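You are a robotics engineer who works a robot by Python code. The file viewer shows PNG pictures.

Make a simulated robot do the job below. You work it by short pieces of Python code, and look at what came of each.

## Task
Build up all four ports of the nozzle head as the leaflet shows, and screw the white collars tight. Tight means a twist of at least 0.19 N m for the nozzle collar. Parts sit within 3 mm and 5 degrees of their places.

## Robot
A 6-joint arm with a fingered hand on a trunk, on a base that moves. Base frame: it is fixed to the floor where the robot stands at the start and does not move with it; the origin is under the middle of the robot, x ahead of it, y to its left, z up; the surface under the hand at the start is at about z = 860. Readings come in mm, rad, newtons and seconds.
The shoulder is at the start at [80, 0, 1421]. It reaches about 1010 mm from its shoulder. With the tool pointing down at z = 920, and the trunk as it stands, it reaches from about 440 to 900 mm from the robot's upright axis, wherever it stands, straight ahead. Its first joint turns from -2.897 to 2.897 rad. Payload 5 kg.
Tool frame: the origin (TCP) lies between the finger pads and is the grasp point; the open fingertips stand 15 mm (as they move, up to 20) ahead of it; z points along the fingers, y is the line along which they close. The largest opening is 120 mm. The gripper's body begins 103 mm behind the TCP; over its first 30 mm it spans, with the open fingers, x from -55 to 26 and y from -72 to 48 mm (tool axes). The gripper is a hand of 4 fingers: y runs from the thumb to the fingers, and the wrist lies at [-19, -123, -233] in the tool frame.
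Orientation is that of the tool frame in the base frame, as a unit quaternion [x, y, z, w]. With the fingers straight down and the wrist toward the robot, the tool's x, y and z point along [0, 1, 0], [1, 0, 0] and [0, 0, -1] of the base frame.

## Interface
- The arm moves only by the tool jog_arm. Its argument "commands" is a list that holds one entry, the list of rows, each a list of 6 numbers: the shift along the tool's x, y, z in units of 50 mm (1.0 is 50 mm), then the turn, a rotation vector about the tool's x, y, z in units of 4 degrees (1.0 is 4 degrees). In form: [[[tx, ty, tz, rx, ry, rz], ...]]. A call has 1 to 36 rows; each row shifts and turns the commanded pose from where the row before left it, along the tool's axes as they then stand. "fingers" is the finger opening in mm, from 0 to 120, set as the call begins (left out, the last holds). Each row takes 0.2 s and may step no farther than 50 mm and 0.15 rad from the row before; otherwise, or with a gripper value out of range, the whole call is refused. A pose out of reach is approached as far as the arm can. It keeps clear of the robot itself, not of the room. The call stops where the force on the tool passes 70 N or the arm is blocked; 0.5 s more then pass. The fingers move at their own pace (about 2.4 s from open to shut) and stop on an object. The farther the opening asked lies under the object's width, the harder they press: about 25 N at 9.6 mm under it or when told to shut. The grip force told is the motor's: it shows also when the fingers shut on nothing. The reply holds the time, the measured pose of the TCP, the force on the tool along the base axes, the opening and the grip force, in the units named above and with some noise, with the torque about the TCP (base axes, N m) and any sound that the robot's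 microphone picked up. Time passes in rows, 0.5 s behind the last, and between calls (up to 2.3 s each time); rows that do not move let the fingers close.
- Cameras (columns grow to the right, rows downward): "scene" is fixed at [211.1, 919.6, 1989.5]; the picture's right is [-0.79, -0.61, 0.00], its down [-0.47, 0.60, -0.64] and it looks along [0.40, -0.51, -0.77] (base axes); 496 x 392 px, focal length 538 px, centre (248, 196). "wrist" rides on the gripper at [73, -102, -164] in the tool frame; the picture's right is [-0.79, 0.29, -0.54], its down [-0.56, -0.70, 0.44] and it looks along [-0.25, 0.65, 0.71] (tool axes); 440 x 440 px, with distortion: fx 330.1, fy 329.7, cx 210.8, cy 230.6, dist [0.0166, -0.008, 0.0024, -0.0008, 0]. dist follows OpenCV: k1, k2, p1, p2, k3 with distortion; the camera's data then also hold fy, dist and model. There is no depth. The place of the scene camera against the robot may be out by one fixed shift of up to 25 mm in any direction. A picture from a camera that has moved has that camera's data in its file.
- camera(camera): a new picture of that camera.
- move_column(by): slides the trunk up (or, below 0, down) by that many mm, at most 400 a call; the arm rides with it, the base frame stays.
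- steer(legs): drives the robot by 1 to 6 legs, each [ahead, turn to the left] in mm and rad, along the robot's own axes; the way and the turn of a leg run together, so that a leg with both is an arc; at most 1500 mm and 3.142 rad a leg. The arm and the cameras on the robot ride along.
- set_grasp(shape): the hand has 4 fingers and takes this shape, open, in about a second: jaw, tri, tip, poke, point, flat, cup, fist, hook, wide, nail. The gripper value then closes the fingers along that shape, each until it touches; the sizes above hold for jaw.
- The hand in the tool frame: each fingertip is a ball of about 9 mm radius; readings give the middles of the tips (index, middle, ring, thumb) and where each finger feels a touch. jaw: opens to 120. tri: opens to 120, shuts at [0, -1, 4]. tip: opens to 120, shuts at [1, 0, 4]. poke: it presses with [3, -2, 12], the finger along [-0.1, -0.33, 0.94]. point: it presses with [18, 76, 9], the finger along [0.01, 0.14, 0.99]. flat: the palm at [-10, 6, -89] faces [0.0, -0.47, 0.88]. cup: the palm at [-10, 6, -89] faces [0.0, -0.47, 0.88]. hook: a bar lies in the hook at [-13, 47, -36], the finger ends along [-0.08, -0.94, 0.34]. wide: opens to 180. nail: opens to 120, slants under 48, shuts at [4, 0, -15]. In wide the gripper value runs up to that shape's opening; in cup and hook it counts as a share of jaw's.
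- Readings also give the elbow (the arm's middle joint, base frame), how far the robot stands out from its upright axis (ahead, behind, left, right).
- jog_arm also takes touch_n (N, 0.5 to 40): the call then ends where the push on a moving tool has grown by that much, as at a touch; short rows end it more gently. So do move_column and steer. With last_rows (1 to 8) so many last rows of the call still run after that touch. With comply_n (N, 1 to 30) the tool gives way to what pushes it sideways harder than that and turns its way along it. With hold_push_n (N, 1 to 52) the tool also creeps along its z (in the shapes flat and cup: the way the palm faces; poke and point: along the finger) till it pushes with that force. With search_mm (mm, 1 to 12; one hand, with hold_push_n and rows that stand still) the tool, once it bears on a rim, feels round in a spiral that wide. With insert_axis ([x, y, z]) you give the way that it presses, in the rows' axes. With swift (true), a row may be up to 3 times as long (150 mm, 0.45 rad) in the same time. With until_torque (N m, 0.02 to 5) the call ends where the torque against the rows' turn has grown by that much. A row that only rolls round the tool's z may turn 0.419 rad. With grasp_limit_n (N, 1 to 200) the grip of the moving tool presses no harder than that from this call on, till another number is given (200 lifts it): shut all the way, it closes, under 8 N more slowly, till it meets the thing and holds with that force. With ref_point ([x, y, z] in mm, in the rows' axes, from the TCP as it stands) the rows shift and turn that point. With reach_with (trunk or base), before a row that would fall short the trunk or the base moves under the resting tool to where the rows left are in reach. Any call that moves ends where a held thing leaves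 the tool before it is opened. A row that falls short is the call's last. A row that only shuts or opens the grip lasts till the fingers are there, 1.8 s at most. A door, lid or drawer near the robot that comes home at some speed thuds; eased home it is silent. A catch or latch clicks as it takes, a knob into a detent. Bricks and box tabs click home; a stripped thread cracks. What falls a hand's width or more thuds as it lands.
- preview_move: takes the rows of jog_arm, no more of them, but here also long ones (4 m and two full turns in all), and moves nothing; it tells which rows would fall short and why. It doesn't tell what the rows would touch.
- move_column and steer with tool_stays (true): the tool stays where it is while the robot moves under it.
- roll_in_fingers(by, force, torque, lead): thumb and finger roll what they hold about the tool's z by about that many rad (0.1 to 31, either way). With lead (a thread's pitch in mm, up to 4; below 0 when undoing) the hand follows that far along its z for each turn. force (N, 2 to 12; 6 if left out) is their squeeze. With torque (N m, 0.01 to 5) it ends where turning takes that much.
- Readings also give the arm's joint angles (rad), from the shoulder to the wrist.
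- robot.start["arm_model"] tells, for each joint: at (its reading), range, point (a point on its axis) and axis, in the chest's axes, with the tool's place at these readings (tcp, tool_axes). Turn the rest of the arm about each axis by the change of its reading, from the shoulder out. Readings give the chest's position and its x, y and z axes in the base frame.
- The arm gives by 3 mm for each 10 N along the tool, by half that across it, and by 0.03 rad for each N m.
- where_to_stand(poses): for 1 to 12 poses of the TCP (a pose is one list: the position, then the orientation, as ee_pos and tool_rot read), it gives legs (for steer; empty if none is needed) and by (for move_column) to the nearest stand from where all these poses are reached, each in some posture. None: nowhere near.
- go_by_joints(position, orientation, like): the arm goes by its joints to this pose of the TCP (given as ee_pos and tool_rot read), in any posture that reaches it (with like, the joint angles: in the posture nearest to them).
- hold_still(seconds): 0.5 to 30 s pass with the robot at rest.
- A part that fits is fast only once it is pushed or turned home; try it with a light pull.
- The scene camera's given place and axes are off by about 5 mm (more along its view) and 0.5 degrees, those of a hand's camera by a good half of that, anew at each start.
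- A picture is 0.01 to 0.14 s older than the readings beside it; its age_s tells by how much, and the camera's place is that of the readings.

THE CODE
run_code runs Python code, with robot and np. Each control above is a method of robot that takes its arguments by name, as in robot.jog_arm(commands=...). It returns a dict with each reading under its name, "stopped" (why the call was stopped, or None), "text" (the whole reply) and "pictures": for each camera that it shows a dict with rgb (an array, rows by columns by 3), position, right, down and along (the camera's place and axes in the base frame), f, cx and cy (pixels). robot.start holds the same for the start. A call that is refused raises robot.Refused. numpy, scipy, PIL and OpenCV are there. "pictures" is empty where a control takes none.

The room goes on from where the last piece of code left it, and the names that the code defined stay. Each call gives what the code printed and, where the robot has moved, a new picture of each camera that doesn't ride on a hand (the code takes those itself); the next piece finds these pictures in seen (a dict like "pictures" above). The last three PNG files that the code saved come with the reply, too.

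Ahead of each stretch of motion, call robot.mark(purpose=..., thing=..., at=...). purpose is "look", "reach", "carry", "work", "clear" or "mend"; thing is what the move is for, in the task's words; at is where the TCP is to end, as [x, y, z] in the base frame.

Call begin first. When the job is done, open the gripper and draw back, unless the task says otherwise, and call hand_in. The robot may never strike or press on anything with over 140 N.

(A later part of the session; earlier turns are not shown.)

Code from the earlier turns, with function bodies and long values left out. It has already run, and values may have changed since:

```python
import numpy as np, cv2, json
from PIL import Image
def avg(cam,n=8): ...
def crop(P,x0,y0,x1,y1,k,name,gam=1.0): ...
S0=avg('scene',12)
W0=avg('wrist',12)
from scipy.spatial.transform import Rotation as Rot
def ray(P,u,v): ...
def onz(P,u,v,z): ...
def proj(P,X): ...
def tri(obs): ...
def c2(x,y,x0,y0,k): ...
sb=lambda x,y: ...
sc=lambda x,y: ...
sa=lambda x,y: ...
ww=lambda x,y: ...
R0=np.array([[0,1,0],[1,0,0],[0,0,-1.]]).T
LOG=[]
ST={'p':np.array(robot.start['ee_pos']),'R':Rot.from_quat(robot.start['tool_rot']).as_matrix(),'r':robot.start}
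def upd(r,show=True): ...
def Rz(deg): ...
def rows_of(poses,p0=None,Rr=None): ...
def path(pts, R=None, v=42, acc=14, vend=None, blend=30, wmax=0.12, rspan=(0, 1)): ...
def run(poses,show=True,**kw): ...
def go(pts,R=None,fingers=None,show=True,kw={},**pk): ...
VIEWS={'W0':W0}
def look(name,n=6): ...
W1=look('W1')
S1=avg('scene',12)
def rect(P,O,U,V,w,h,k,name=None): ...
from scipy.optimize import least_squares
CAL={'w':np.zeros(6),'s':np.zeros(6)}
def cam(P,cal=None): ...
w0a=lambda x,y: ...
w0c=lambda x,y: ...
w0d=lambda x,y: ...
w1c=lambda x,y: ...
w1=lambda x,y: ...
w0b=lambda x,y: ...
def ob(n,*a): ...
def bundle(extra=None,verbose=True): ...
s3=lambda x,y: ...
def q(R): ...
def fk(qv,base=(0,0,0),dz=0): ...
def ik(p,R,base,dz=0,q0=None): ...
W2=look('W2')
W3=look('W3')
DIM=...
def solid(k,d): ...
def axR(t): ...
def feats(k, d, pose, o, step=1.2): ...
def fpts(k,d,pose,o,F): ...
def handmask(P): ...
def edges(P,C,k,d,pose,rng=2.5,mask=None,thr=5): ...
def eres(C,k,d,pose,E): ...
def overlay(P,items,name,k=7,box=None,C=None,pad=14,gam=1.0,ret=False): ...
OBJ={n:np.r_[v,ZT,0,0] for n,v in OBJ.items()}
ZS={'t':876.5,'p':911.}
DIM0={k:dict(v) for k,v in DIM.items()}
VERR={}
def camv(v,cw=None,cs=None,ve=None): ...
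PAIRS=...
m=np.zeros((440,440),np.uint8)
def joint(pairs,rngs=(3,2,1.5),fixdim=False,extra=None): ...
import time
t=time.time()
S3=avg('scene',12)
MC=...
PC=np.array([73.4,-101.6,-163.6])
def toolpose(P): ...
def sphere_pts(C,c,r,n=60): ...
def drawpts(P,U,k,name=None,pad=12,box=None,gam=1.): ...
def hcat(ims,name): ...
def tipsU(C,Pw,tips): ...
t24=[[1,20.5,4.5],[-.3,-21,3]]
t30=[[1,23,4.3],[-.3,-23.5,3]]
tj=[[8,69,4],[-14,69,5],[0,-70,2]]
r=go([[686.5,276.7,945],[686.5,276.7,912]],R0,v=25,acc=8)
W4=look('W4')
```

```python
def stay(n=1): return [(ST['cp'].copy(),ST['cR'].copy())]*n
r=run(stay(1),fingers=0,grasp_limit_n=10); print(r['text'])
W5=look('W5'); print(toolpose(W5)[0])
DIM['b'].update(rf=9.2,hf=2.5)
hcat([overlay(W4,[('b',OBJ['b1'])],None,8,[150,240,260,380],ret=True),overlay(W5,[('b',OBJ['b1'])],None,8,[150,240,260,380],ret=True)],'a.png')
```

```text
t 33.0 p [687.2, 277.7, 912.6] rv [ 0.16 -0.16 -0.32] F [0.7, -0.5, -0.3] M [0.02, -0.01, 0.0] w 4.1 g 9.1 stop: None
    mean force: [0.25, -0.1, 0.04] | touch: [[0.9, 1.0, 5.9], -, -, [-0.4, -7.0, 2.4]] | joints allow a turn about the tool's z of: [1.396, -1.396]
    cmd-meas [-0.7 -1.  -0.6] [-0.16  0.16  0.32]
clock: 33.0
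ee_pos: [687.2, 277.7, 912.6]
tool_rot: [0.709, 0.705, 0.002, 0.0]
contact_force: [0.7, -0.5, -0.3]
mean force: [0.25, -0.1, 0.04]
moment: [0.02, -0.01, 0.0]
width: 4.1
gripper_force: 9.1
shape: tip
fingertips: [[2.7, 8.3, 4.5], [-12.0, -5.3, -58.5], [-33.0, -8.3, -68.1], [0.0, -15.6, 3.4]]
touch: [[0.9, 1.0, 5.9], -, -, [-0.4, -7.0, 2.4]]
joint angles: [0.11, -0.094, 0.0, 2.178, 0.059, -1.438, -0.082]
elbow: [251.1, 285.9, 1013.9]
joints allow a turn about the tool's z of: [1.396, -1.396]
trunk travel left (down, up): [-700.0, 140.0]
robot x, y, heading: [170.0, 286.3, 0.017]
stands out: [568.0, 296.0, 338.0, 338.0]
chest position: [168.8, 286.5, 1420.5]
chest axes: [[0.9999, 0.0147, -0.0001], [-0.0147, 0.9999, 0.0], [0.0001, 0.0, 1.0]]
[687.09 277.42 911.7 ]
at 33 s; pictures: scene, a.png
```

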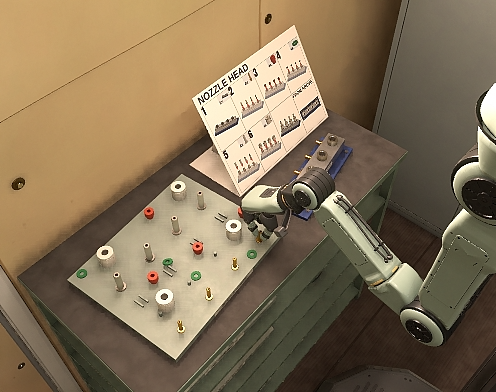

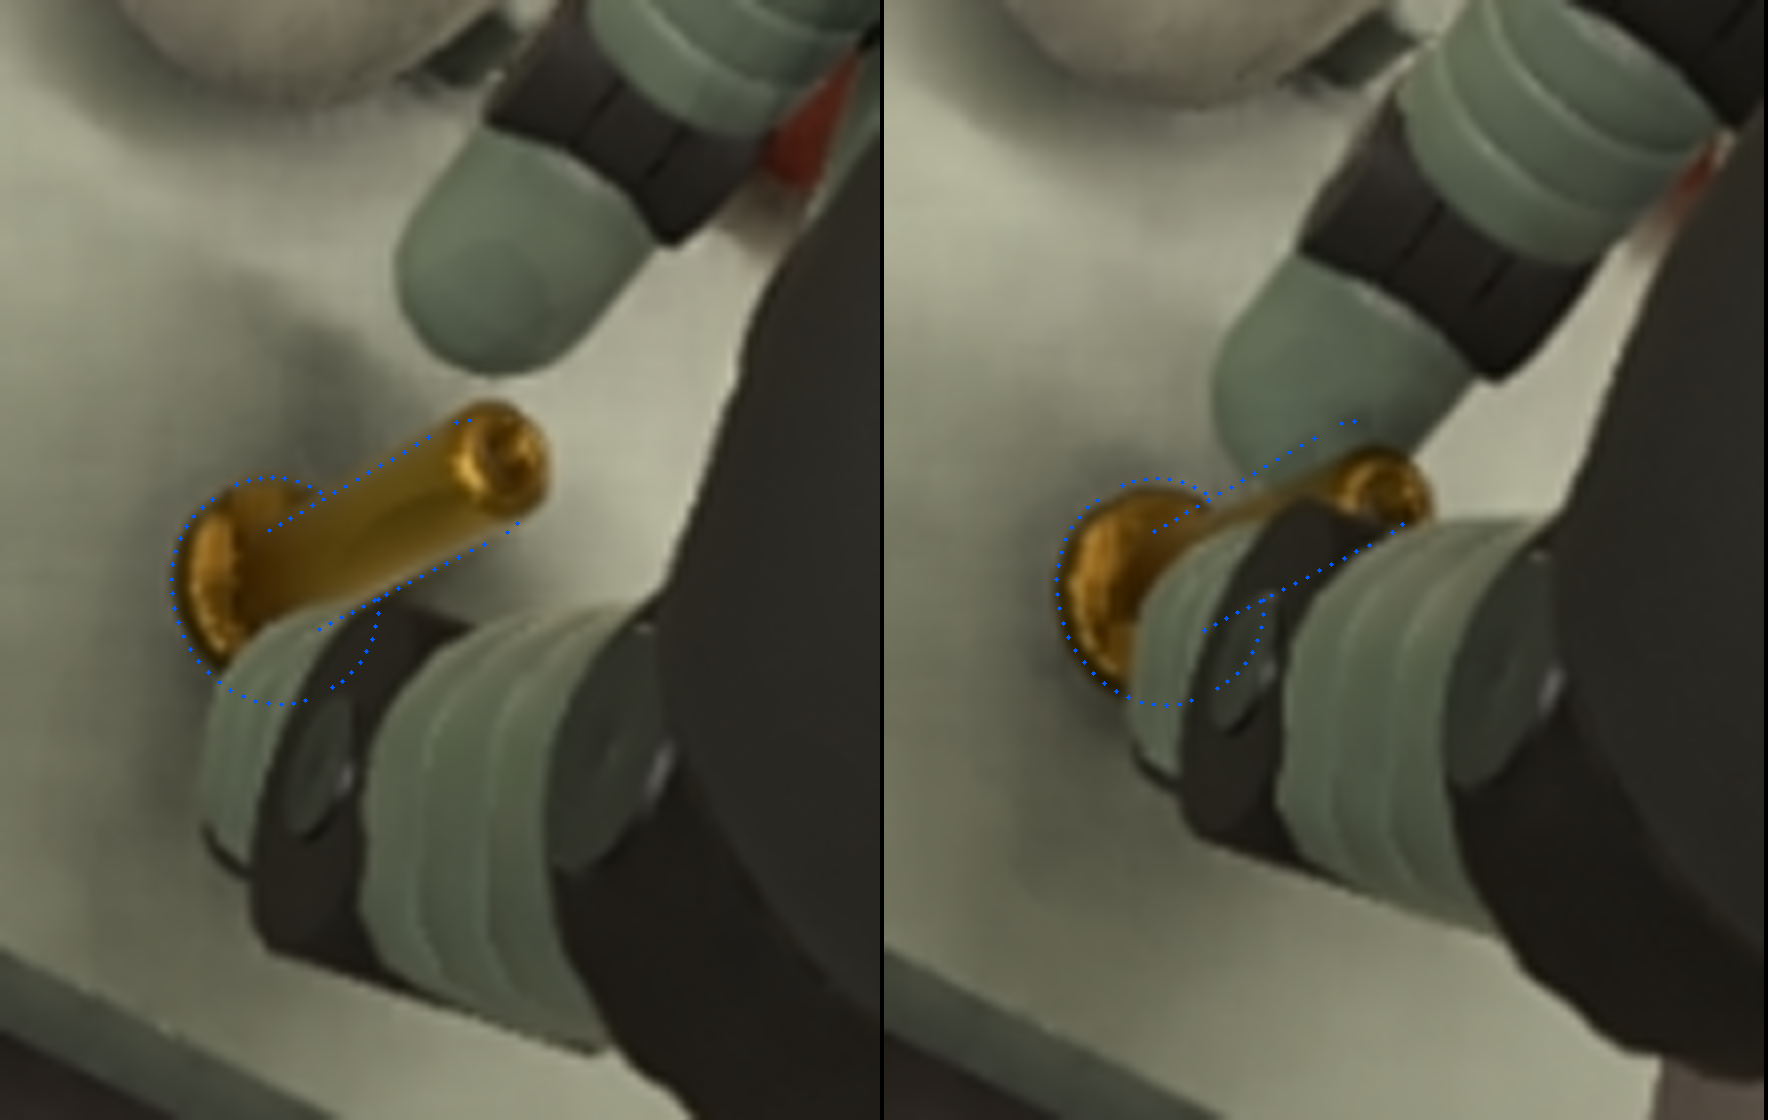

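```python
from scipy.ndimage import spline_filter
def chromaP(P):
    if 'ch' not in P:
        Q={k:v for k,v in P.items() if k!='sp'}; a=P['rgb'].astype(float); Q['rgb']=400*a/(a.sum(-1,keepdims=True)+15); P['ch']=Q
    return P['ch']
_edges=edges
def edges(P,C,k,d,pose,rng=2.5,mask=None,thr=5):
    if k=='b' and 'dist' in P: return _edges(chromaP(P),C,k,d,pose,rng,mask,thr)
    return _edges(P,C,k,d,pose,rng,mask,thr)
def fpts(k,d,pose,o,F):
    Rm=axR(pose[3:5]); ol=Rm.T@(o-pose[:3]); so=np.array(solid(k,d),float); ty=F[:,0]; s=so[F[:,1].astype(int)]
    r=np.where(ty==2,d['rh'],s[:,0]); ph=np.arctan2(ol[1],ol[0])
    a=np.where(ty==1,ph+F[:,2]*np.arccos(np.clip(r/np.hypot(*ol[:2]),-1,1)),F[:,3])
    z=np.where(ty==1,s[:,1]+F[:,3]*(s[:,2]-s[:,1]),np.where(ty==2,F[:,2]*d['H'],np.where(F[:,2]==1,s[:,2],s[:,1])))
    if k in 'bn':
        top=(ty==0)&(F[:,1]==1)&(F[:,2]==1); r=r-top*np.abs(np.cos(a-ph))*(0.4 if k=='b' else 1.3)
    X=np.c_[r*np.cos(a),r*np.sin(a),z]; T=np.where((ty==1)[:,None],[0,0,1.],np.c_[-np.sin(a),np.cos(a),0*a])
    return X@Rm.T+pose[:3],T@Rm.T
DIM0={k:dict(v) for k,v in DIM.items()}
PAIRS=[p for p in PAIRS if not(p[0]=='S1' and p[1] in('b1','b2'))]+[('W4',n) for n in ['b1','b2','g1','r2','n1','n2','n3','c1','c3','p1']]
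joint(PAIRS,(2,1.5))
def polymask(polys,x0=0,y0=0,k=1):
    m=np.zeros((440,440),np.uint8)
    for p in polys: cv2.fillPoly(m,[np.round(np.array([c2(x,y,x0,y0,k) for x,y in p])).astype(np.int32)],1)
    return m>0
def fitone(Ps,k,pose0,sig,masks=None,rngs=(3,2,1.5,1.2),d=None,prior=None):
    pose=np.array(pose0,float); p0=pose.copy() if prior is None else np.array(prior,float); d=DIM[k] if d is None else d; Cs=[cam(P) for P in Ps]
    for rng in rngs:
        Es=[edges(P,C,k,d,pose,rng if 'dist' in P else min(rng,1.5),None if masks is None else masks[i]) for i,(P,C) in enumerate(zip(Ps,Cs))]
        ws=[np.ones(len(E[0])) for E in Es]
        for it in range(3):
            s=least_squares(lambda x:np.concatenate([eres(C,k,d,x,E)*w/.7 for C,E,w in zip(Cs,Es,ws) if len(w)]+[(x-p0)/sig]),pose); pose=s.x
            ws=[1/np.sqrt(1+(eres(C,k,d,pose,E)/(.25*rng))**2) if len(E[0]) else np.zeros(0) for C,E in zip(Cs,Es)]
    sd=np.sqrt(np.diag(np.linalg.inv(s.jac.T@s.jac)))
    print(k,'pose',pose,'sd',sd,'n',[len(E[0]) for E in Es],'med',[round(float(np.median(abs(eres(C,k,d,pose,E)))),2) for C,E in zip(Cs,Es) if len(E[0])])
    return pose
MB=polymask([[(232,700),(238,590),(280,545),(360,505),(420,488),(520,515),(680,500),(700,300),(880,100),(880,1120),(300,1120)]],150,240,8)
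pb=fitone([W5],'b',OBJ['b1']+[-.5,0,.8,2,-5],np.array([2,2,.4,10,10]),[MB])
print('top',pb[:3]+axR(pb[3:])@[0,0,DIM['b']['H']])
hcat([overlay(W4,[('b',OBJ['b1'])],None,8,[150,270,260,350],ret=True),overlay(W5,[('b',pb)],None,8,[150,270,260,350],ret=True)],'a.png')
```

```text
CAL {'w': array([-0.1 , -0.07, -0.28,  0.1 ,  0.11, -0.09]), 's': array([-1.91, -4.79,  7.35,  0.08, -0.24,  0.27])} sd [1.48 1.49 2.45 0.06 0.05 0.04] {'t': np.float64(881.7239748582058), 'p': np.float64(913.9174197545814)} [2.09 2.07]
b {'rf': 8.99, 'hf': 1.82, 'rs': 4.15, 'H': 32.95, 'rh': 2.2}
r {'r0': 8.54, 'h0': 11.13, 'r1': 12.42, 'H': 24.9, 'rh': 4.89}
g {'r': 12.68, 'H': 2.41, 'rh': 4.92}
n {'rf': 12.41, 'hf': 5.61, 'rs': 7.9, 'H': 55.7, 'rh': 3.66}
c {'r': 19.5, 'H': 37.57, 'rh': 8.55}
p {'r': 13.95, 'H': 16.0, 'rh': 9.82}
{'b1': [686.8, 278.0], 'b2': [683.4, 379.0], 'b3': [681.0, 477.1], 'b4': [678.0, 577.4], 'c1': [746.0, 303.9], 'c2': [744.8, 553.9], 'c3': [944.0, 292.5], 'c4': [940.2, 553.6], 'g1': [673.4, 324.2], 'g2': [741.7, 454.9], 'g4': [962.8, 617.3], 'n1': [871.6, 285.3], 'n2': [868.1, 385.4], 'n3': [864.6, 485.6], 'n4': [860.8, 585.8], 'p1': [684.4, 103.7], 'p2': [693.4, 36.3], 'p3': [702.4, -31.1], 'p4': [711.3, -98.6], 'r1': [765.7, 243.3], 'r2': [783.3, 399.2], 'r3': [811.3, 526.1], 'r4': [955.7, 393.2]}
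{'W0': [0.18, -0.01, -0.11, 0.02, 0.03, -0.05], 'W1': [-0.09, -0.04, 0.0, 0.0, -0.02, 0.02], 'W2': [-0.07, 0.0, 0.28, -0.02, -0.02, -0.0], 'W3': [0.02, -0.06, -0.07, 0.02, -0.01, 0.01], 'W4': [-0.04, 0.1, -0.11, -0.03, 0.01, 0.02]}
med res [(('S1', 'b4'), 0.3), (('S1', 'p4'), 0.4), (('W2', 'c4'), 0.6), (('W4', 'b1'), 0.41)]
b pose [685.58 278.34 882.52   3.92  -0.21] sd [0.26 0.21 0.39 0.66 0.56] n [43] med [0.1]
top [685.46 276.08 915.39]
at 33 s; pictures: a.png
```

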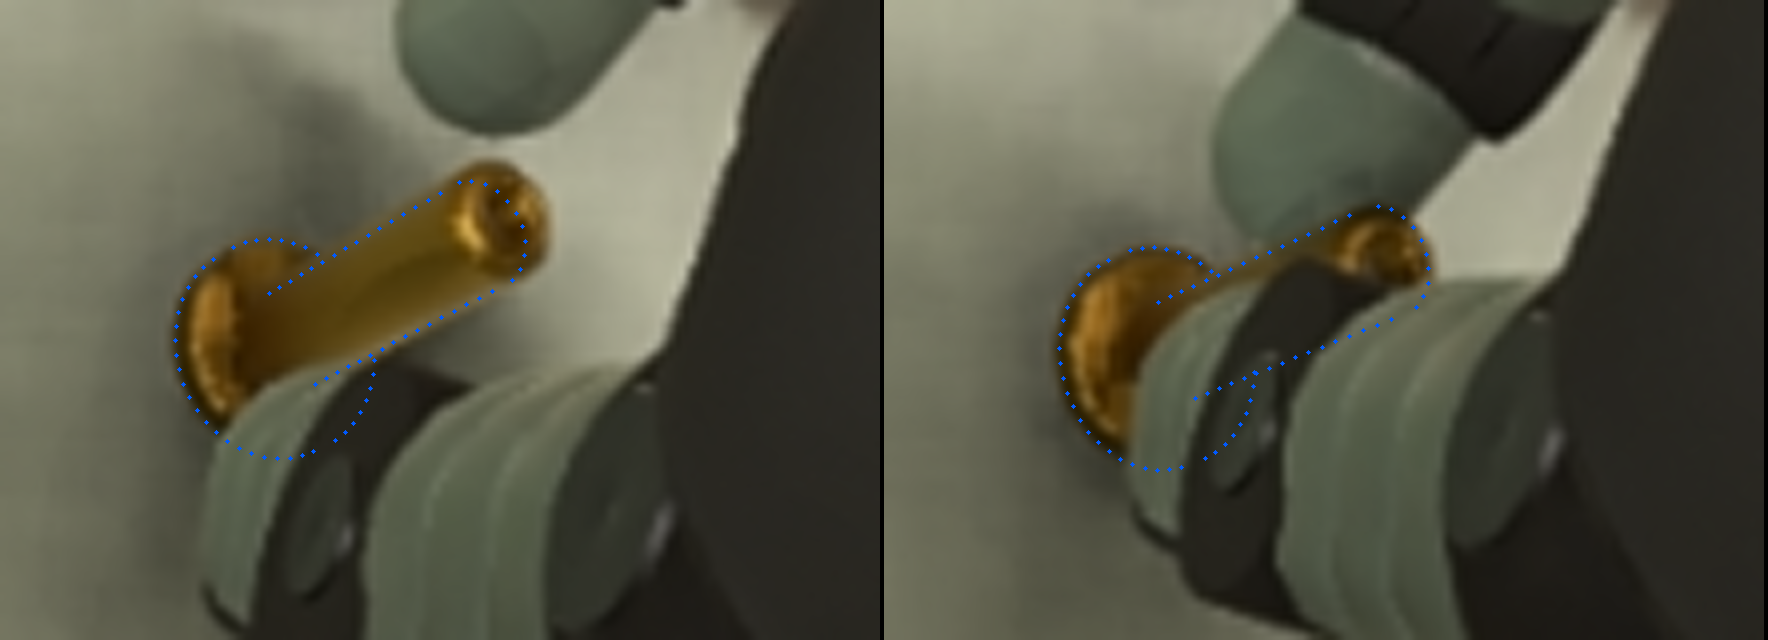

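```python
DIM['b'].update(H=35.6,rs=4.3,rf=9.1,hf=2); DIM0['b']=dict(DIM['b'])
joint(PAIRS,(1.5,1.2))
pb=fitone([W5],'b',OBJ['b1']+[-.5,0,.8,2,-3],np.array([2,2,.4,10,10]),[MB])
print('top',pb[:3]+axR(pb[3:])@[0,0,DIM['b']['H']])
hcat([overlay(W4,[('b',OBJ['b1'])],None,8,[150,270,260,350],ret=True),overlay(W5,[('b',pb)],None,8,[150,270,260,350],ret=True)],'a.png')
hcat([overlay(W4,[('b',OBJ['b2'])],None,8,ret=True),overlay(W3,[('b',OBJ['b2'])],None,8,ret=True),overlay(W2,[('b',OBJ['b1'])],None,8,ret=True)],'b.png')
```

```text
CAL {'w': array([-0.09, -0.08, -0.25,  0.1 ,  0.12, -0.07]), 's': array([-2.15, -4.56,  7.18,  0.09, -0.23,  0.28])} sd [1.48 1.49 2.45 0.06 0.05 0.04] {'t': np.float64(881.7426860739866), 'p': np.float64(913.8871243089505)} [2.09 2.07]
b {'rf': 9.1, 'hf': 1.15, 'rs': 4.17, 'H': 36.16, 'rh': 2.2}
r {'r0': 8.55, 'h0': 11.14, 'r1': 12.41, 'H': 24.89, 'rh': 4.89}
g {'r': 12.68, 'H': 2.42, 'rh': 4.92}
n {'rf': 12.41, 'hf': 5.59, 'rs': 7.91, 'H': 55.71, 'rh': 3.65}
c {'r': 19.5, 'H': 37.55, 'rh': 8.55}
p {'r': 13.93, 'H': 16.05, 'rh': 9.87}
{'b1': [687.0, 278.0], 'b2': [683.7, 379.0], 'b3': [681.7, 477.1], 'b4': [678.5, 577.3], 'c1': [746.1, 303.9], 'c2': [745.0, 553.9], 'c3': [944.2, 292.4], 'c4': [940.4, 553.6], 'g1': [673.5, 324.2], 'g2': [741.8, 454.9], 'g4': [962.8, 617.3], 'n1': [871.6, 285.2], 'n2': [868.2, 385.3], 'n3': [864.8, 485.5], 'n4': [861.0, 585.7], 'p1': [684.4, 103.6], 'p2': [693.4, 36.2], 'p3': [702.4, -31.2], 'p4': [711.4, -98.6], 'r1': [765.7, 243.3], 'r2': [783.4, 399.1], 'r3': [811.4, 526.0], 'r4': [955.9, 393.1]}
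{'W0': [0.17, -0.0, -0.1, 0.02, 0.03, -0.04], 'W1': [-0.08, -0.04, -0.0, 0.0, -0.02, 0.02], 'W2': [-0.07, 0.01, 0.26, -0.02, -0.02, -0.0], 'W3': [0.01, -0.06, -0.06, 0.02, -0.01, 0.01], 'W4': [-0.03, 0.1, -0.1, -0.03, 0.01, 0.02]}
med res [(('S1', 'p4'), 0.31), (('W0', 'p4'), 0.31), (('W2', 'c4'), 0.43), (('W4', 'b1'), 0.43)]
b pose [685.89 277.92 882.5    0.35  -4.23] sd [0.26 0.2  0.39 0.52 0.45] n [45] med [0.1]
top [683.23 277.7  918.56]
at 33 s; pictures: a.png, b.png
```

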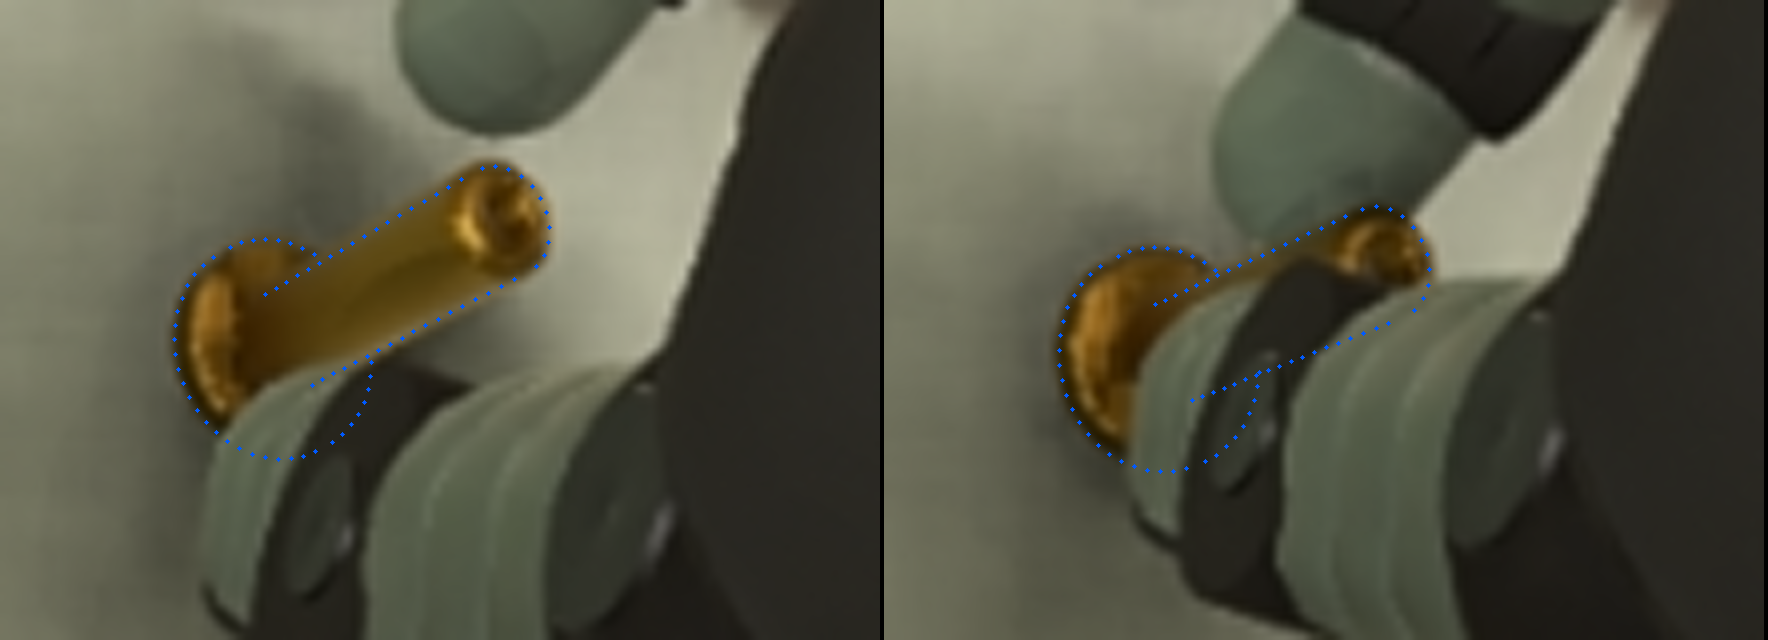

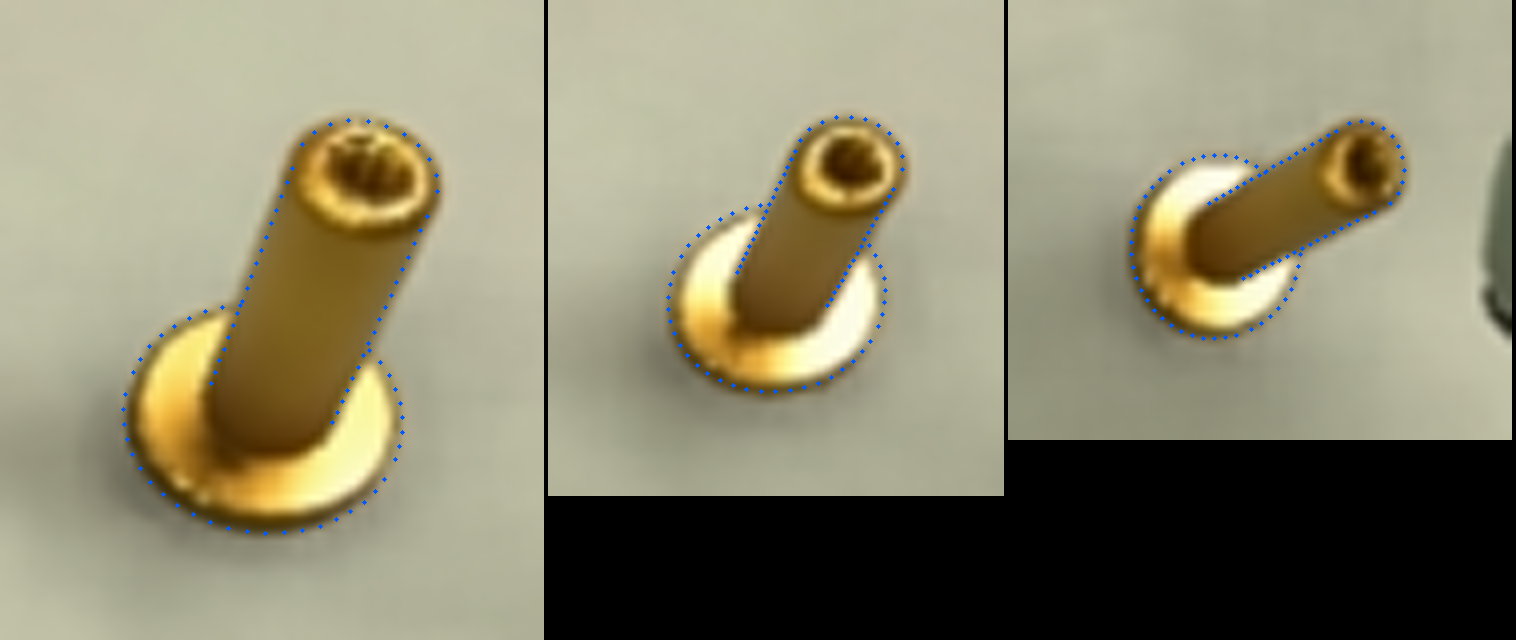

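```python
C=camv('W1')
for n,uv,e in [('p3',w1c(594,576),w1c(594,545)),('p2',w1c(49,362),w1c(90,358))]:
    s=least_squares(lambda z:proj(C,[*OBJ[n][:2],z[0]])[0]-uv,[915.]); print(n,'floor z',s.x,s.fun,'r',np.linalg.norm(onz(C,*e,s.x[0])[:2]-OBJ[n][:2]))
HELD={}
def sethold(P,pose):
    p,R=toolpose(P); HELD['p']=R.T@(pose[:3]-p); HELD['a']=R.T@axR(pose[3:5])[:,2]; print('held',HELD['p'],'axis deg',np.degrees(HELD['a'][:2]))
def heldpose(P):
    p,R=toolpose(P); a=R@HELD['a']; rv=np.cross([0,0,1.],a); rv=rv/np.linalg.norm(rv)*np.arccos(a[2]); return np.r_[p+R@HELD['p'],np.degrees(rv[:2])]
def upright(R):
    a=R@HELD['a']; rv=np.cross(a,[0,0,1.]); return Rot.from_rotvec(rv/max(np.linalg.norm(rv),1e-9)*np.arccos(np.clip(a[2],-1,1))).as_matrix()@R
def tcp_for(X,R): return np.array(X,float)-R@HELD['p']
sethold(W5,pb)
ZP=ZS['p']+DIM['p']['H']
Rt=upright(R0); T=tcp_for([*OBJ['p4'][:2],ZP+13],Rt); print(T)
robot.mark(purpose='carry',thing='brass stem 1 to port 4',at=tcp_for([*OBJ['p4'][:2],916],Rt).tolist())
p=ST['cp'].copy()
poses=[(p+[0,0,z],ST['cR']) for z in (3,9,18)]
ST['cp']=p+[0,0,18]; poses+=path([p+[0,0,80],T+[0,0,20],T],Rt,blend=45,rspan=(.1,.8)); ST['cp']=p
r=run(poses); print(r['fingertips'])
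W6=look('W6'); print(toolpose(W6)[0],heldpose(W6))
overlay(W6,[('b',heldpose(W6)),('p',OBJ['p4']),('p',OBJ['p3'])],'a.png',7,[40,200,260,380])
```

```text
p3 floor z [914.41] [0.06 0.06] r 4.059485722999828
p2 floor z [914.64] [0.03 0.01] r 4.141790002898155
held [ 0.47 -1.28 29.2 ] axis deg [-0.29 -4.07]
[714.73 -98.95 971.98]
t 36.7 p [713.2, -99.7, 969.8] rv [-0.08  3.97 -0.08] F [0.3, 0.6, -0.5] M [0.03, 0.0, 0.0] w 3.2 g 10.1 stop: None
    touch: [[1.0, 2.1, 3.8], -, -, [-1.4, -6.1, 2.8]] | joints allow a turn about the tool's z of: [2.269, -1.047]
    cmd-meas [1.53 0.75 2.18] [-0.21  0.1   0.09]
[[2.7, 8.3, 4.5], [-11.2, -3.6, -69.4], [-32.4, -4.8, -77.5], [0.3, -13.7, 3.3]]
[713.9  -97.83 971.44] [710.66 -97.48 942.39   0.06  -0.21]
at 37 s; pictures: scene, a.png
```

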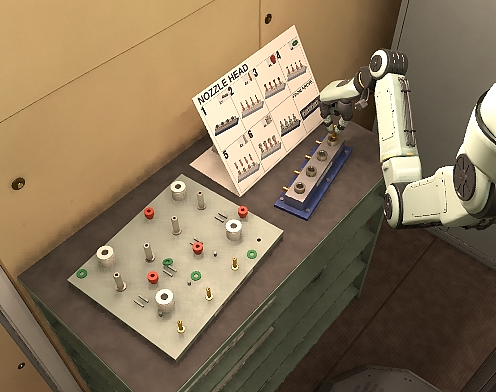

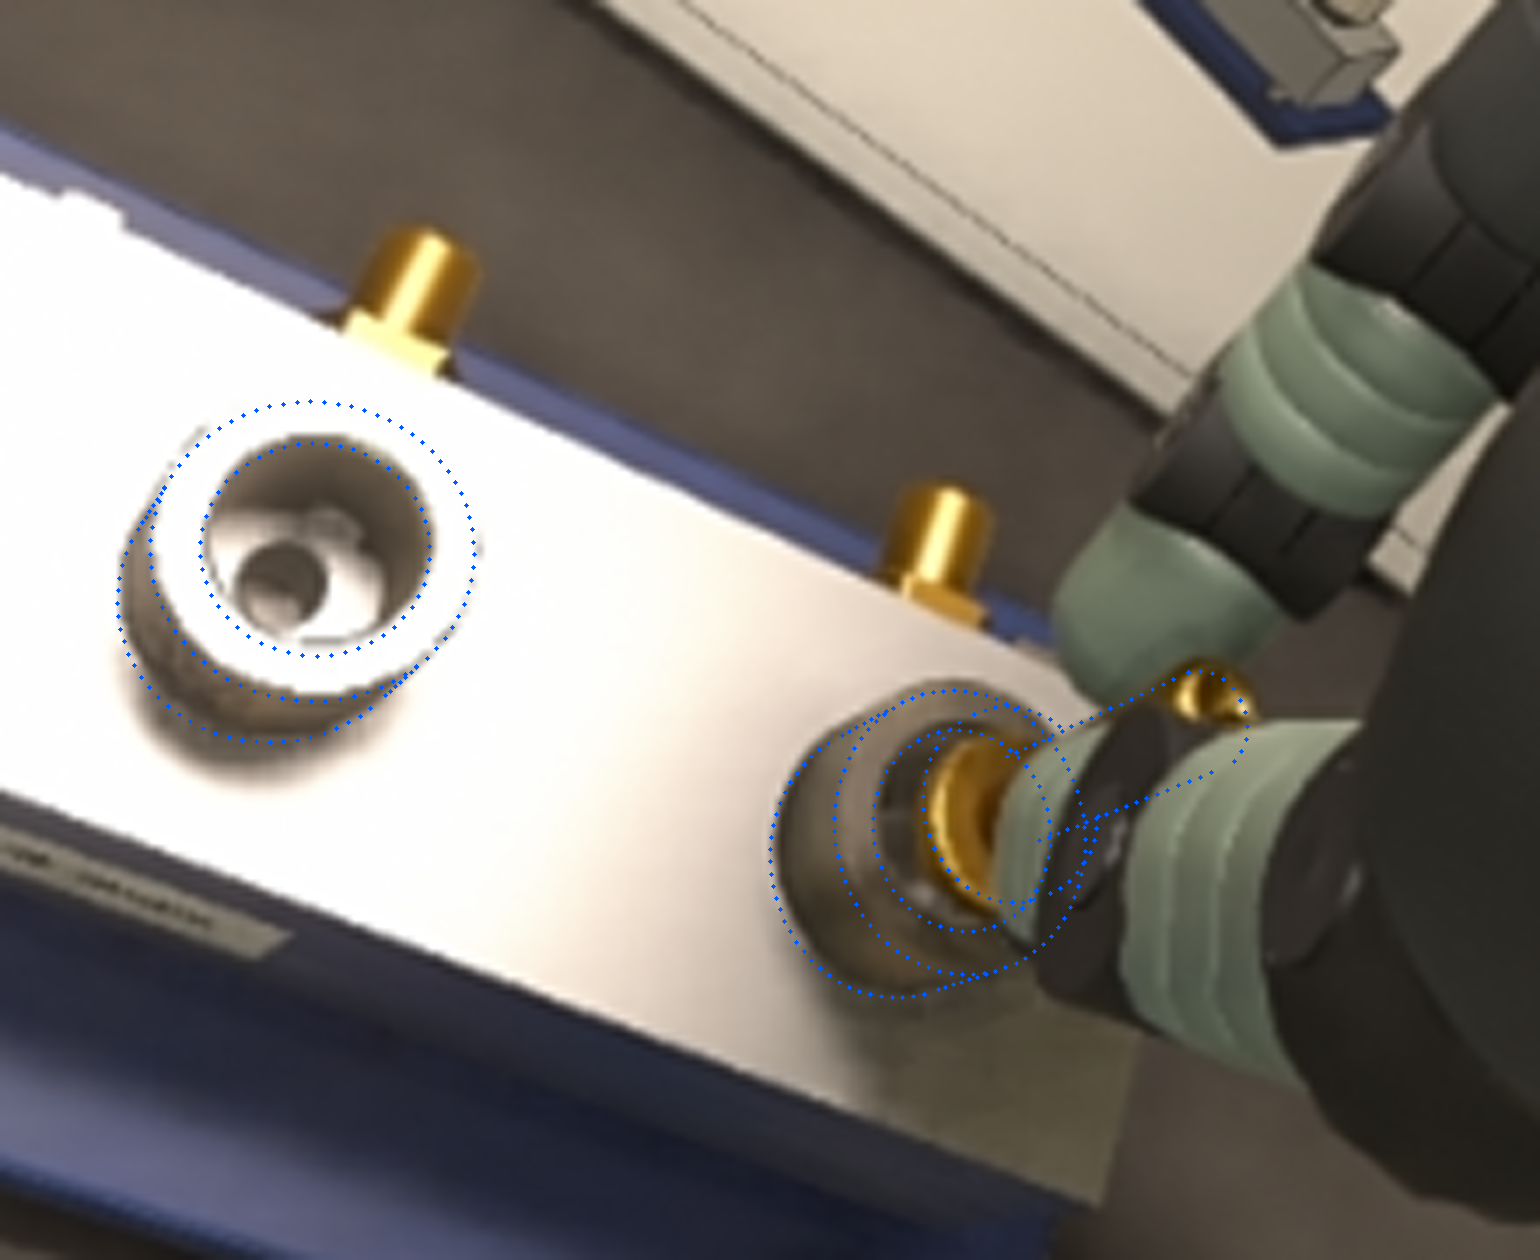

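```python
MB=polymask([[(992,915),(990,810),(1020,765),(1100,722),(1165,695),(1195,725),(1270,715),(1380,700),(1400,500),(1540,300),(1540,1260),(1100,1100)]],40,200,7)
pb=fitone([W6],'b',heldpose(W6)+[-1,-.5,0,0,3],np.array([3,3,.2,10,10]),[MB])
MP=MB|polymask([[(910,850),(925,770),(990,720),(1060,700),(1040,600),(1300,600),(1100,950),(980,930)]],40,200,7)
p4=fitone([W6],'p',OBJ['p4'],np.array([3,3,.05,.01,.01]),[MP]); p3=fitone([W6],'p',OBJ['p3'],np.array([3,3,.05,.01,.01]),[MP]); print(p4-OBJ['p4'],p3-OBJ['p3'])
sethold(W6,pb); print('pinch pt in tool',HELD['p']+25.5*HELD['a'])
overlay(W6,[('b',pb),('p',p4)],'a.png',14,[140,280,240,350])
```

```text
b pose [708.71 -97.82 942.39  -1.58   3.44] sd [0.21 0.22 0.2  0.73 0.7 ] n [42] med [0.23]
p pose [712.54 -98.36 913.89   0.    -0.  ] sd [0.09 0.09 0.05 0.01 0.01] n [111] med [0.2]
p pose [703.2  -30.92 913.89   0.     0.  ] sd [0.07 0.06 0.05 0.01 0.01] n [141] med [0.21]
[ 1.16  0.27  0.    0.   -0.  ] [0.81 0.29 0.   0.   0.  ]
held [ 0.14 -3.23 29.33] axis deg [ 1.33 -0.41]
pinch pt in tool [ 0.73 -3.41  3.84]
at 37 s; pictures: a.png
```

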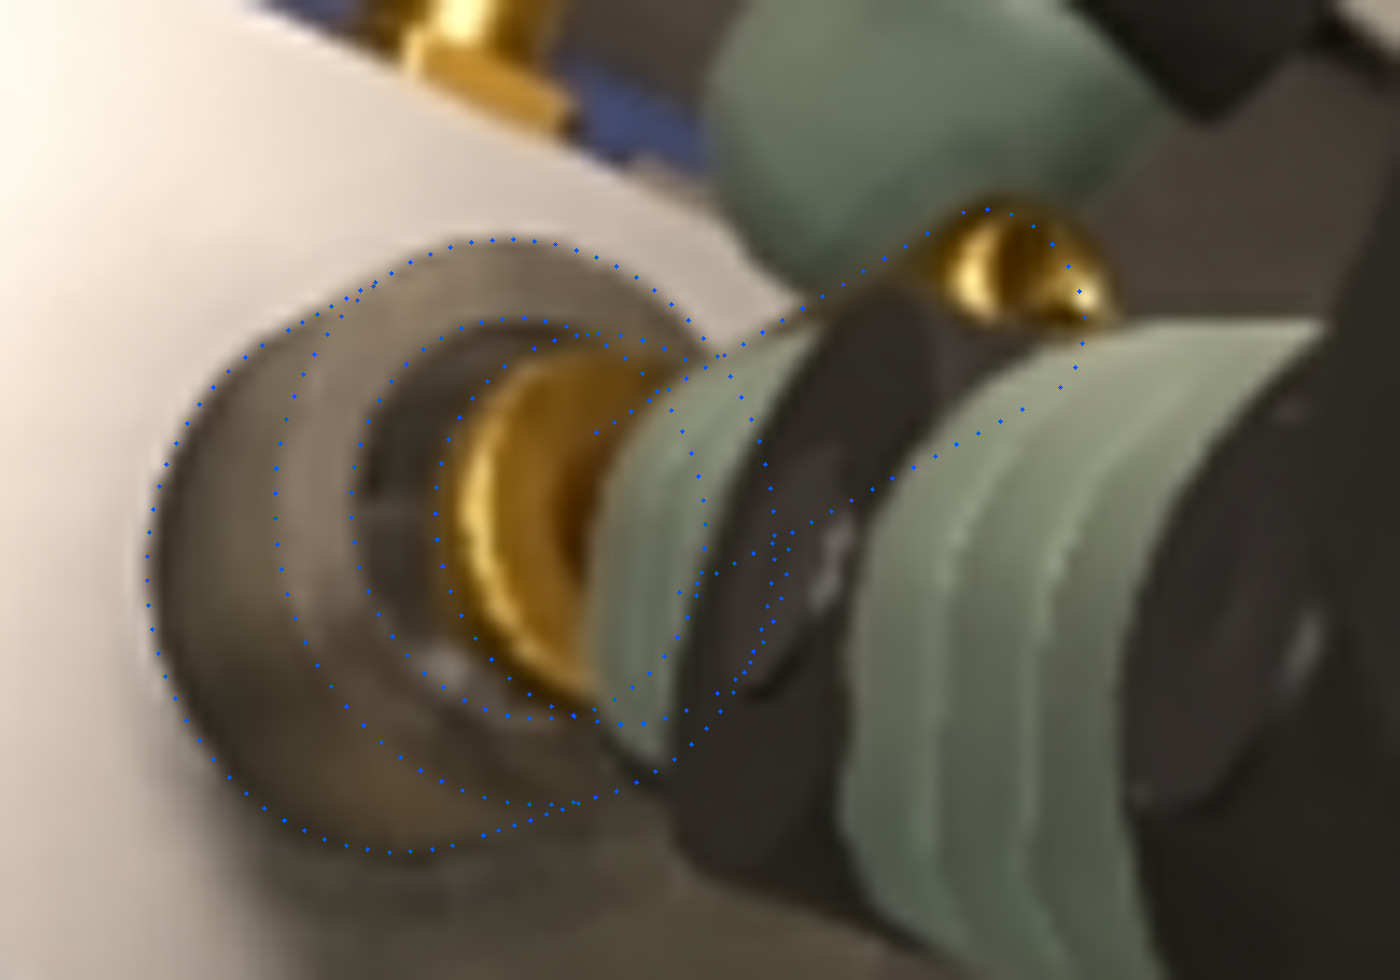

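```python
W6['mask']=MP
PAIRS+=[('W6','p3'),('W6','p4')]
joint(PAIRS,(1.5,1.2)); ZP=ZS['p']+DIM['p']['H']
p4=fitone([W6],'p',OBJ['p4'],np.array([3,3,.05,.01,.01]),[MP])
pb=fitone([W6],'b',heldpose(W6)+[0,0,0,1.5,2],np.array([3,3,.2,10,10]),[MB],rngs=(1.5,1.2,1.2))
sethold(W6,pb); print('pinch pt in tool',HELD['p']+25.5*HELD['a'])
overlay(W6,[('b',pb),('p',p4)],'a.png',14,[140,280,240,350],gam=.7)
```

```text
CAL {'w': array([-0.45, -0.04,  1.92,  0.17,  0.11, -0.11]), 's': array([-1.62, -4.23,  9.12,  0.09, -0.3 ,  0.24])} sd [1.47 1.47 2.22 0.06 0.04 0.04] {'t': np.float64(880.2723188239862), 'p': np.float64(912.2405908678248)} [1.93 1.89]
b {'rf': 9.09, 'hf': 1.13, 'rs': 4.17, 'H': 36.09, 'rh': 2.2}
r {'r0': 8.55, 'h0': 11.13, 'r1': 12.41, 'H': 24.86, 'rh': 4.89}
g {'r': 12.67, 'H': 2.4, 'rh': 4.91}
n {'rf': 12.4, 'hf': 5.62, 'rs': 7.91, 'H': 55.69, 'rh': 3.65}
c {'r': 19.5, 'H': 37.52, 'rh': 8.55}
p {'r': 13.95, 'H': 16.1, 'rh': 9.9}
{'b1': [688.4, 277.9], 'b2': [685.0, 378.8], 'b3': [682.8, 476.9], 'b4': [679.5, 577.0], 'c1': [747.5, 303.9], 'c2': [746.1, 553.9], 'c3': [945.6, 292.6], 'c4': [941.5, 553.7], 'g1': [674.9, 324.1], 'g2': [743.0, 454.8], 'g4': [963.9, 617.5], 'n1': [873.1, 285.3], 'n2': [869.5, 385.4], 'n3': [865.9, 485.6], 'n4': [862.0, 585.8], 'p1': [686.1, 103.6], 'p2': [695.1, 36.2], 'p3': [704.2, -31.3], 'p4': [713.3, -98.7], 'r1': [767.2, 243.3], 'r2': [784.6, 399.1], 'r3': [812.6, 526.0], 'r4': [957.3, 393.3]}
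{'W0': [0.15, -0.0, -0.1, 0.02, 0.03, -0.04], 'W1': [-0.05, -0.16, 0.04, 0.03, -0.01, 0.02], 'W2': [-0.08, 0.01, 0.25, -0.02, -0.02, -0.0], 'W3': [0.02, -0.04, -0.07, 0.02, -0.01, 0.01], 'W4': [-0.01, 0.06, -0.1, -0.03, 0.01, 0.01], 'W6': [-0.03, 0.13, -0.02, -0.02, -0.01, -0.0]}
med res [(('S1', 'p4'), 0.34), (('W0', 'p4'), 0.34), (('W2', 'c4'), 0.42), (('W4', 'b1'), 0.41)]
p pose [713.88 -98.47 912.24   0.    -0.  ] sd [0.09 0.09 0.05 0.01 0.01] n [114] med [0.2]
b pose [708.76 -97.77 942.38  -0.39   6.69] sd [0.23 0.26 0.2  0.7  0.67] n [40] med [0.33]
held [ 0.18 -3.17 29.34] axis deg [0.14 2.83]
pinch pt in tool [ 0.25 -1.91  3.87]
at 37 s; pictures: a.png
```

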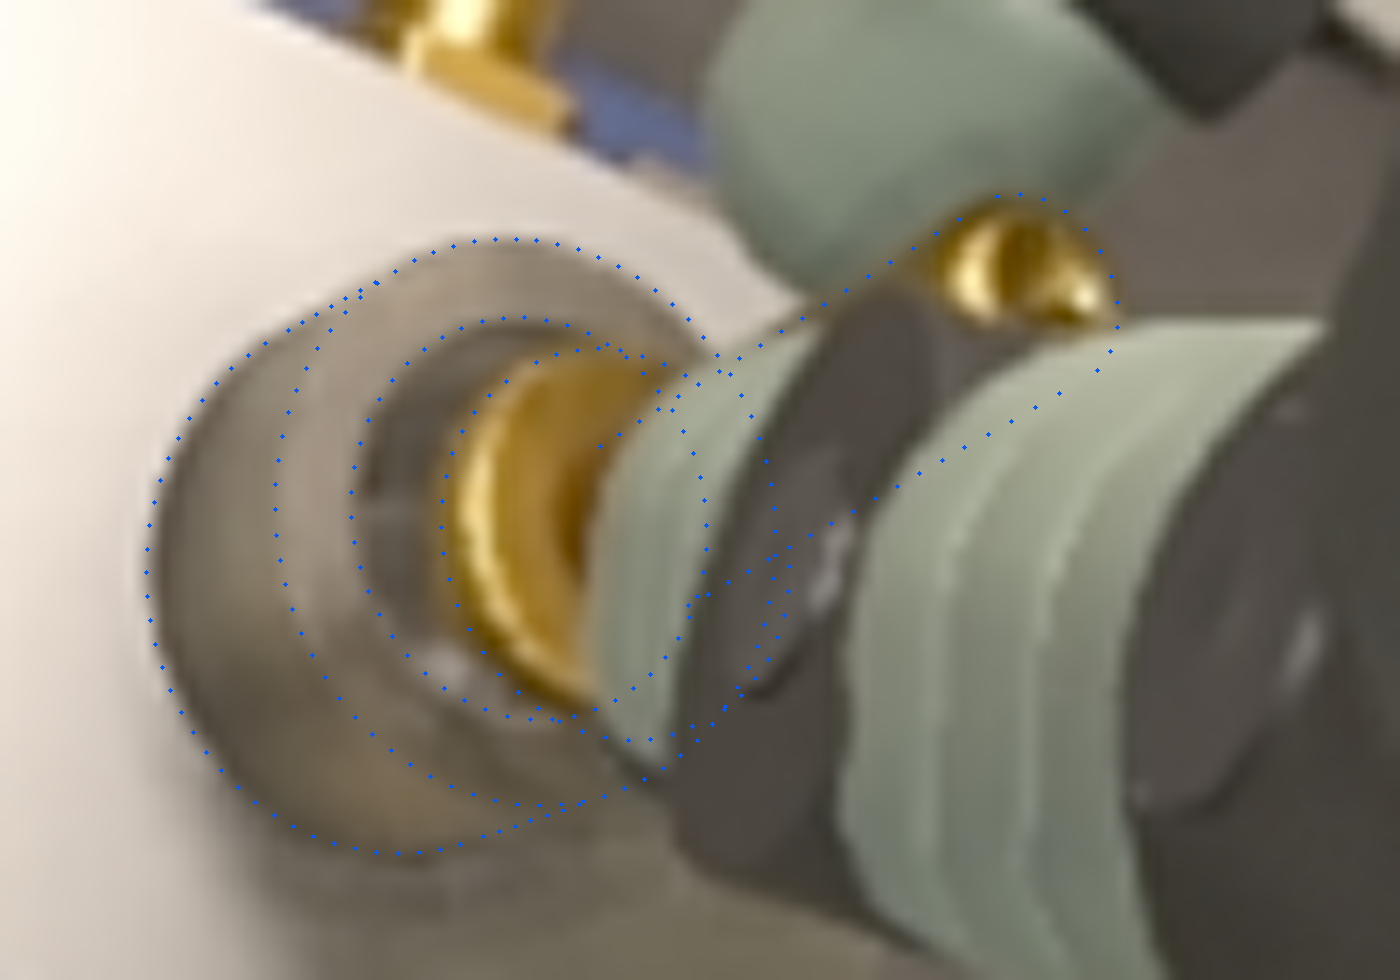

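```python
import inspect
def gauge(X): return [(['cw'],lambda:X['cw'][:3]/.15,1,None,None)]
joint(PAIRS,(1.5,1.2),extra=gauge); ZP=ZS['p']+DIM['p']['H']
p4=fitone([W6],'p',OBJ['p4'],np.array([3,3,.05,.01,.01]),[MP])
hz=toolpose(W5)[0][2]-(ZS['t']+.7); print(hz)
pb[2]=toolpose(W6)[0][2]-hz+.15
pb=fitone([W6],'b',pb,np.array([3,3,.2,10,10]),[MB],rngs=(1.5,1.2,1.2))
sethold(W6,pb); print('pinch pt in tool',HELD['p']+25.5*HELD['a'])
overlay(W6,[('b',pb),('p',p4)],'a.png',14,[140,280,240,350],gam=.7)
```

```text
CAL {'w': array([-0.01,  0.  ,  0.01,  0.19,  0.11, -0.11]), 's': array([-0.63, -4.66,  7.6 ,  0.09, -0.31,  0.24])} sd [0.15 0.15 0.15 0.05 0.04 0.04] {'t': np.float64(881.9423010456271), 'p': np.float64(913.8608972812427)} [0.43 0.32]
b {'rf': 9.1, 'hf': 1.11, 'rs': 4.17, 'H': 36.05, 'rh': 2.2}
r {'r0': 8.54, 'h0': 11.13, 'r1': 12.41, 'H': 24.86, 'rh': 4.89}
g {'r': 12.67, 'H': 2.4, 'rh': 4.91}
n {'rf': 12.4, 'hf': 5.61, 'rs': 7.9, 'H': 55.67, 'rh': 3.66}
c {'r': 19.5, 'H': 37.51, 'rh': 8.55}
p {'r': 13.93, 'H': 16.1, 'rh': 9.9}
{'b1': [687.3, 278.1], 'b2': [683.9, 379.0], 'b3': [681.7, 477.0], 'b4': [678.4, 577.2], 'c1': [746.3, 304.0], 'c2': [744.9, 553.9], 'c3': [944.5, 292.7], 'c4': [940.4, 553.8], 'g1': [673.7, 324.2], 'g2': [741.9, 454.9], 'g4': [962.7, 617.6], 'n1': [871.9, 285.5], 'n2': [868.4, 385.6], 'n3': [864.8, 485.7], 'n4': [860.9, 585.9], 'p1': [685.0, 103.7], 'p2': [694.1, 36.3], 'p3': [703.2, -31.1], 'p4': [712.4, -98.5], 'r1': [766.1, 243.4], 'r2': [783.5, 399.2], 'r3': [811.4, 526.1], 'r4': [956.1, 393.5]}
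{'W0': [0.14, 0.0, -0.09, 0.02, 0.03, -0.04], 'W1': [-0.04, -0.19, 0.05, 0.04, -0.01, 0.02], 'W2': [-0.07, 0.02, 0.25, -0.02, -0.02, -0.0], 'W3': [0.01, -0.04, -0.08, 0.02, -0.01, 0.01], 'W4': [-0.01, 0.05, -0.1, -0.03, 0.01, 0.01], 'W6': [-0.03, 0.16, -0.02, -0.03, -0.01, -0.0]}
med res [(('S1', 'p4'), 0.33), (('W2', 'c4'), 0.42), (('W4', 'b1'), 0.41)]
p pose [712.9  -98.35 913.86   0.    -0.  ] sd [0.09 0.09 0.05 0.01 0.01] n [111] med [0.2]
29.06229228064717
b pose [708.72 -97.5  942.52   1.11   6.62] sd [0.19 0.22 0.2  0.65 0.64] n [47] med [0.23]
held [ 0.46 -3.23 29.2 ] axis deg [-1.36  2.76]
pinch pt in tool [-0.15 -2.    3.73]
at 37 s; pictures: a.png
```

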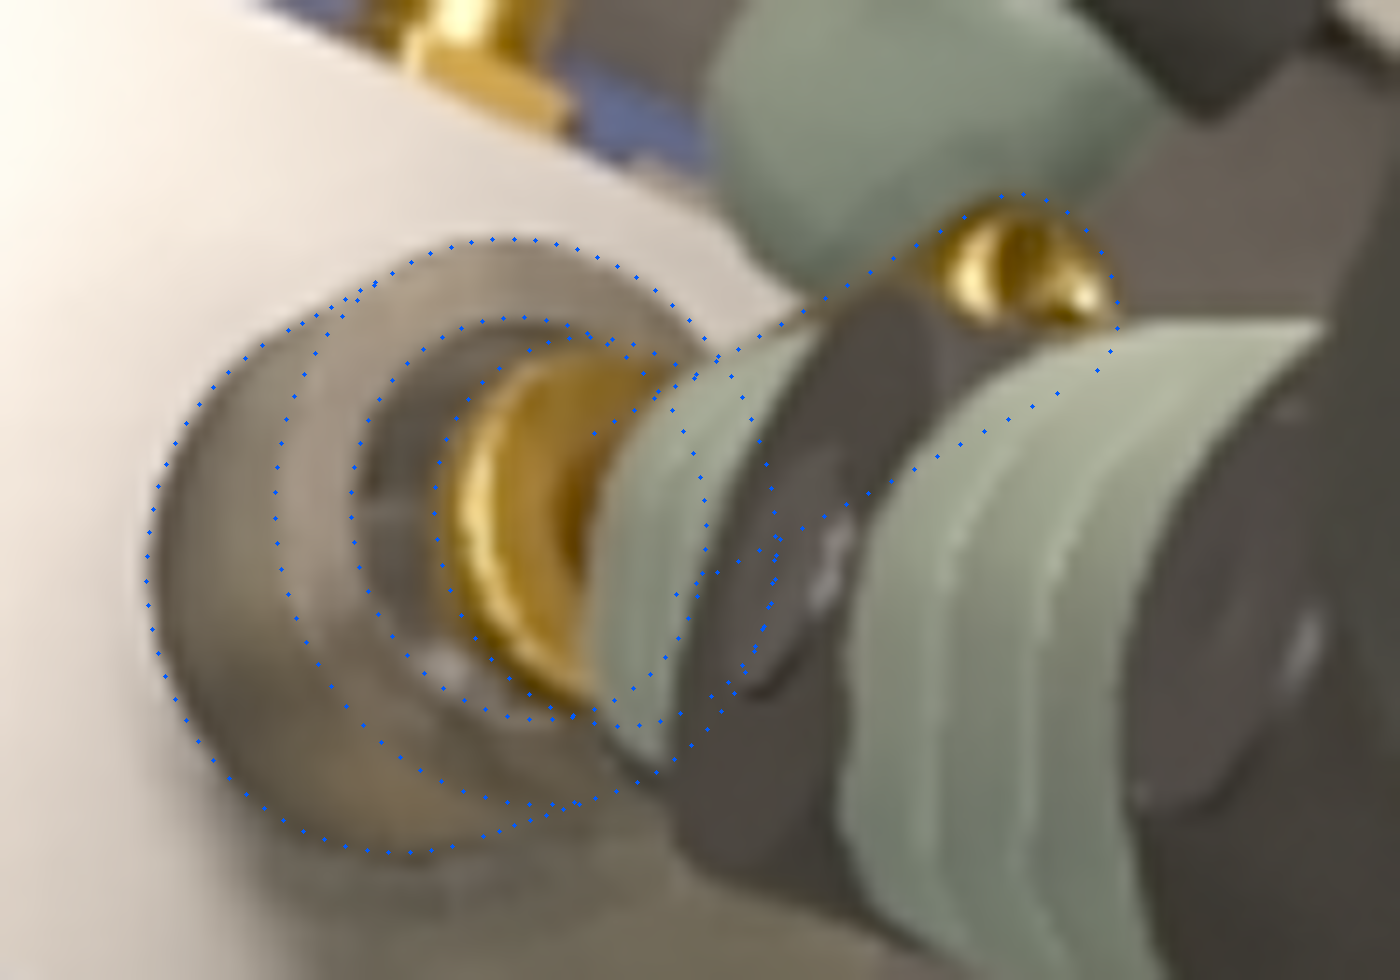

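```python
def corr(P):
    p,R=toolpose(P); ST['ep']=ST['cp']-p; ST['eR']=ST['cR']@R.T
def aim(X,R): return tcp_for(X,R)+ST['ep'], ST['eR']@R
corr(W6); Rt=upright(R0); T,Rc=aim([712.7,-98.4,ZP+2.5],Rt); print(T,ST['cp'])
mid=T.copy(); mid[2]=ST['cp'][2]-3
r=go([mid,T],Rc,v=5,acc=4,rspan=(0,.6)); print(r['fingertips'])
W7=look('W7'); print(toolpose(W7)[0],heldpose(W7)); W7['mask']=MP
pb=fitone([W7],'b',heldpose(W7),np.array([3,3,.2,10,10]),[MB],rngs=(2,1.5,1.2))
p4=fitone([W7],'p',OBJ['p4'],np.array([3,3,.05,.01,.01]),[MP])
overlay(W7,[('b',pb),('p',p4)],'a.png',14,[140,270,240,350],gam=.7)
```

```text
[715.34 -99.29 962.33] [714.73 -98.95 971.98]
t 37.6 p [714.9, -98.5, 961.8] rv [-1.38 -2.51  0.  ] F [0.1, 0.5, -0.7] M [-0.04, -0.03, 0.03] w 3.2 g 9.7 stop: None
    touch: [[1.3, 1.9, 5.4], -, -, [-1.4, -6.2, 2.9]] | joints allow a turn about the tool's z of: [2.269, -1.222]
    cmd-meas [ 0.44 -0.79  0.53] [-0.03 -0.04 -0.09]
[[2.7, 8.3, 4.5], [-11.2, -3.6, -69.4], [-32.4, -4.8, -77.5], [0.3, -13.7, 3.3]]
[715.06 -99.   961.97] [713.14 -99.3  932.66  -0.13   0.2 ]
b pose [713.05 -99.52 932.66  -0.61   0.21] sd [0.22 0.21 0.2  0.66 0.67] n [47] med [0.17]
p pose [711.81 -98.33 913.86   0.    -0.  ] sd [0.09 0.08 0.05 0.01 0.01] n [106] med [0.19]
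at 38 s; pictures: scene, a.png
```

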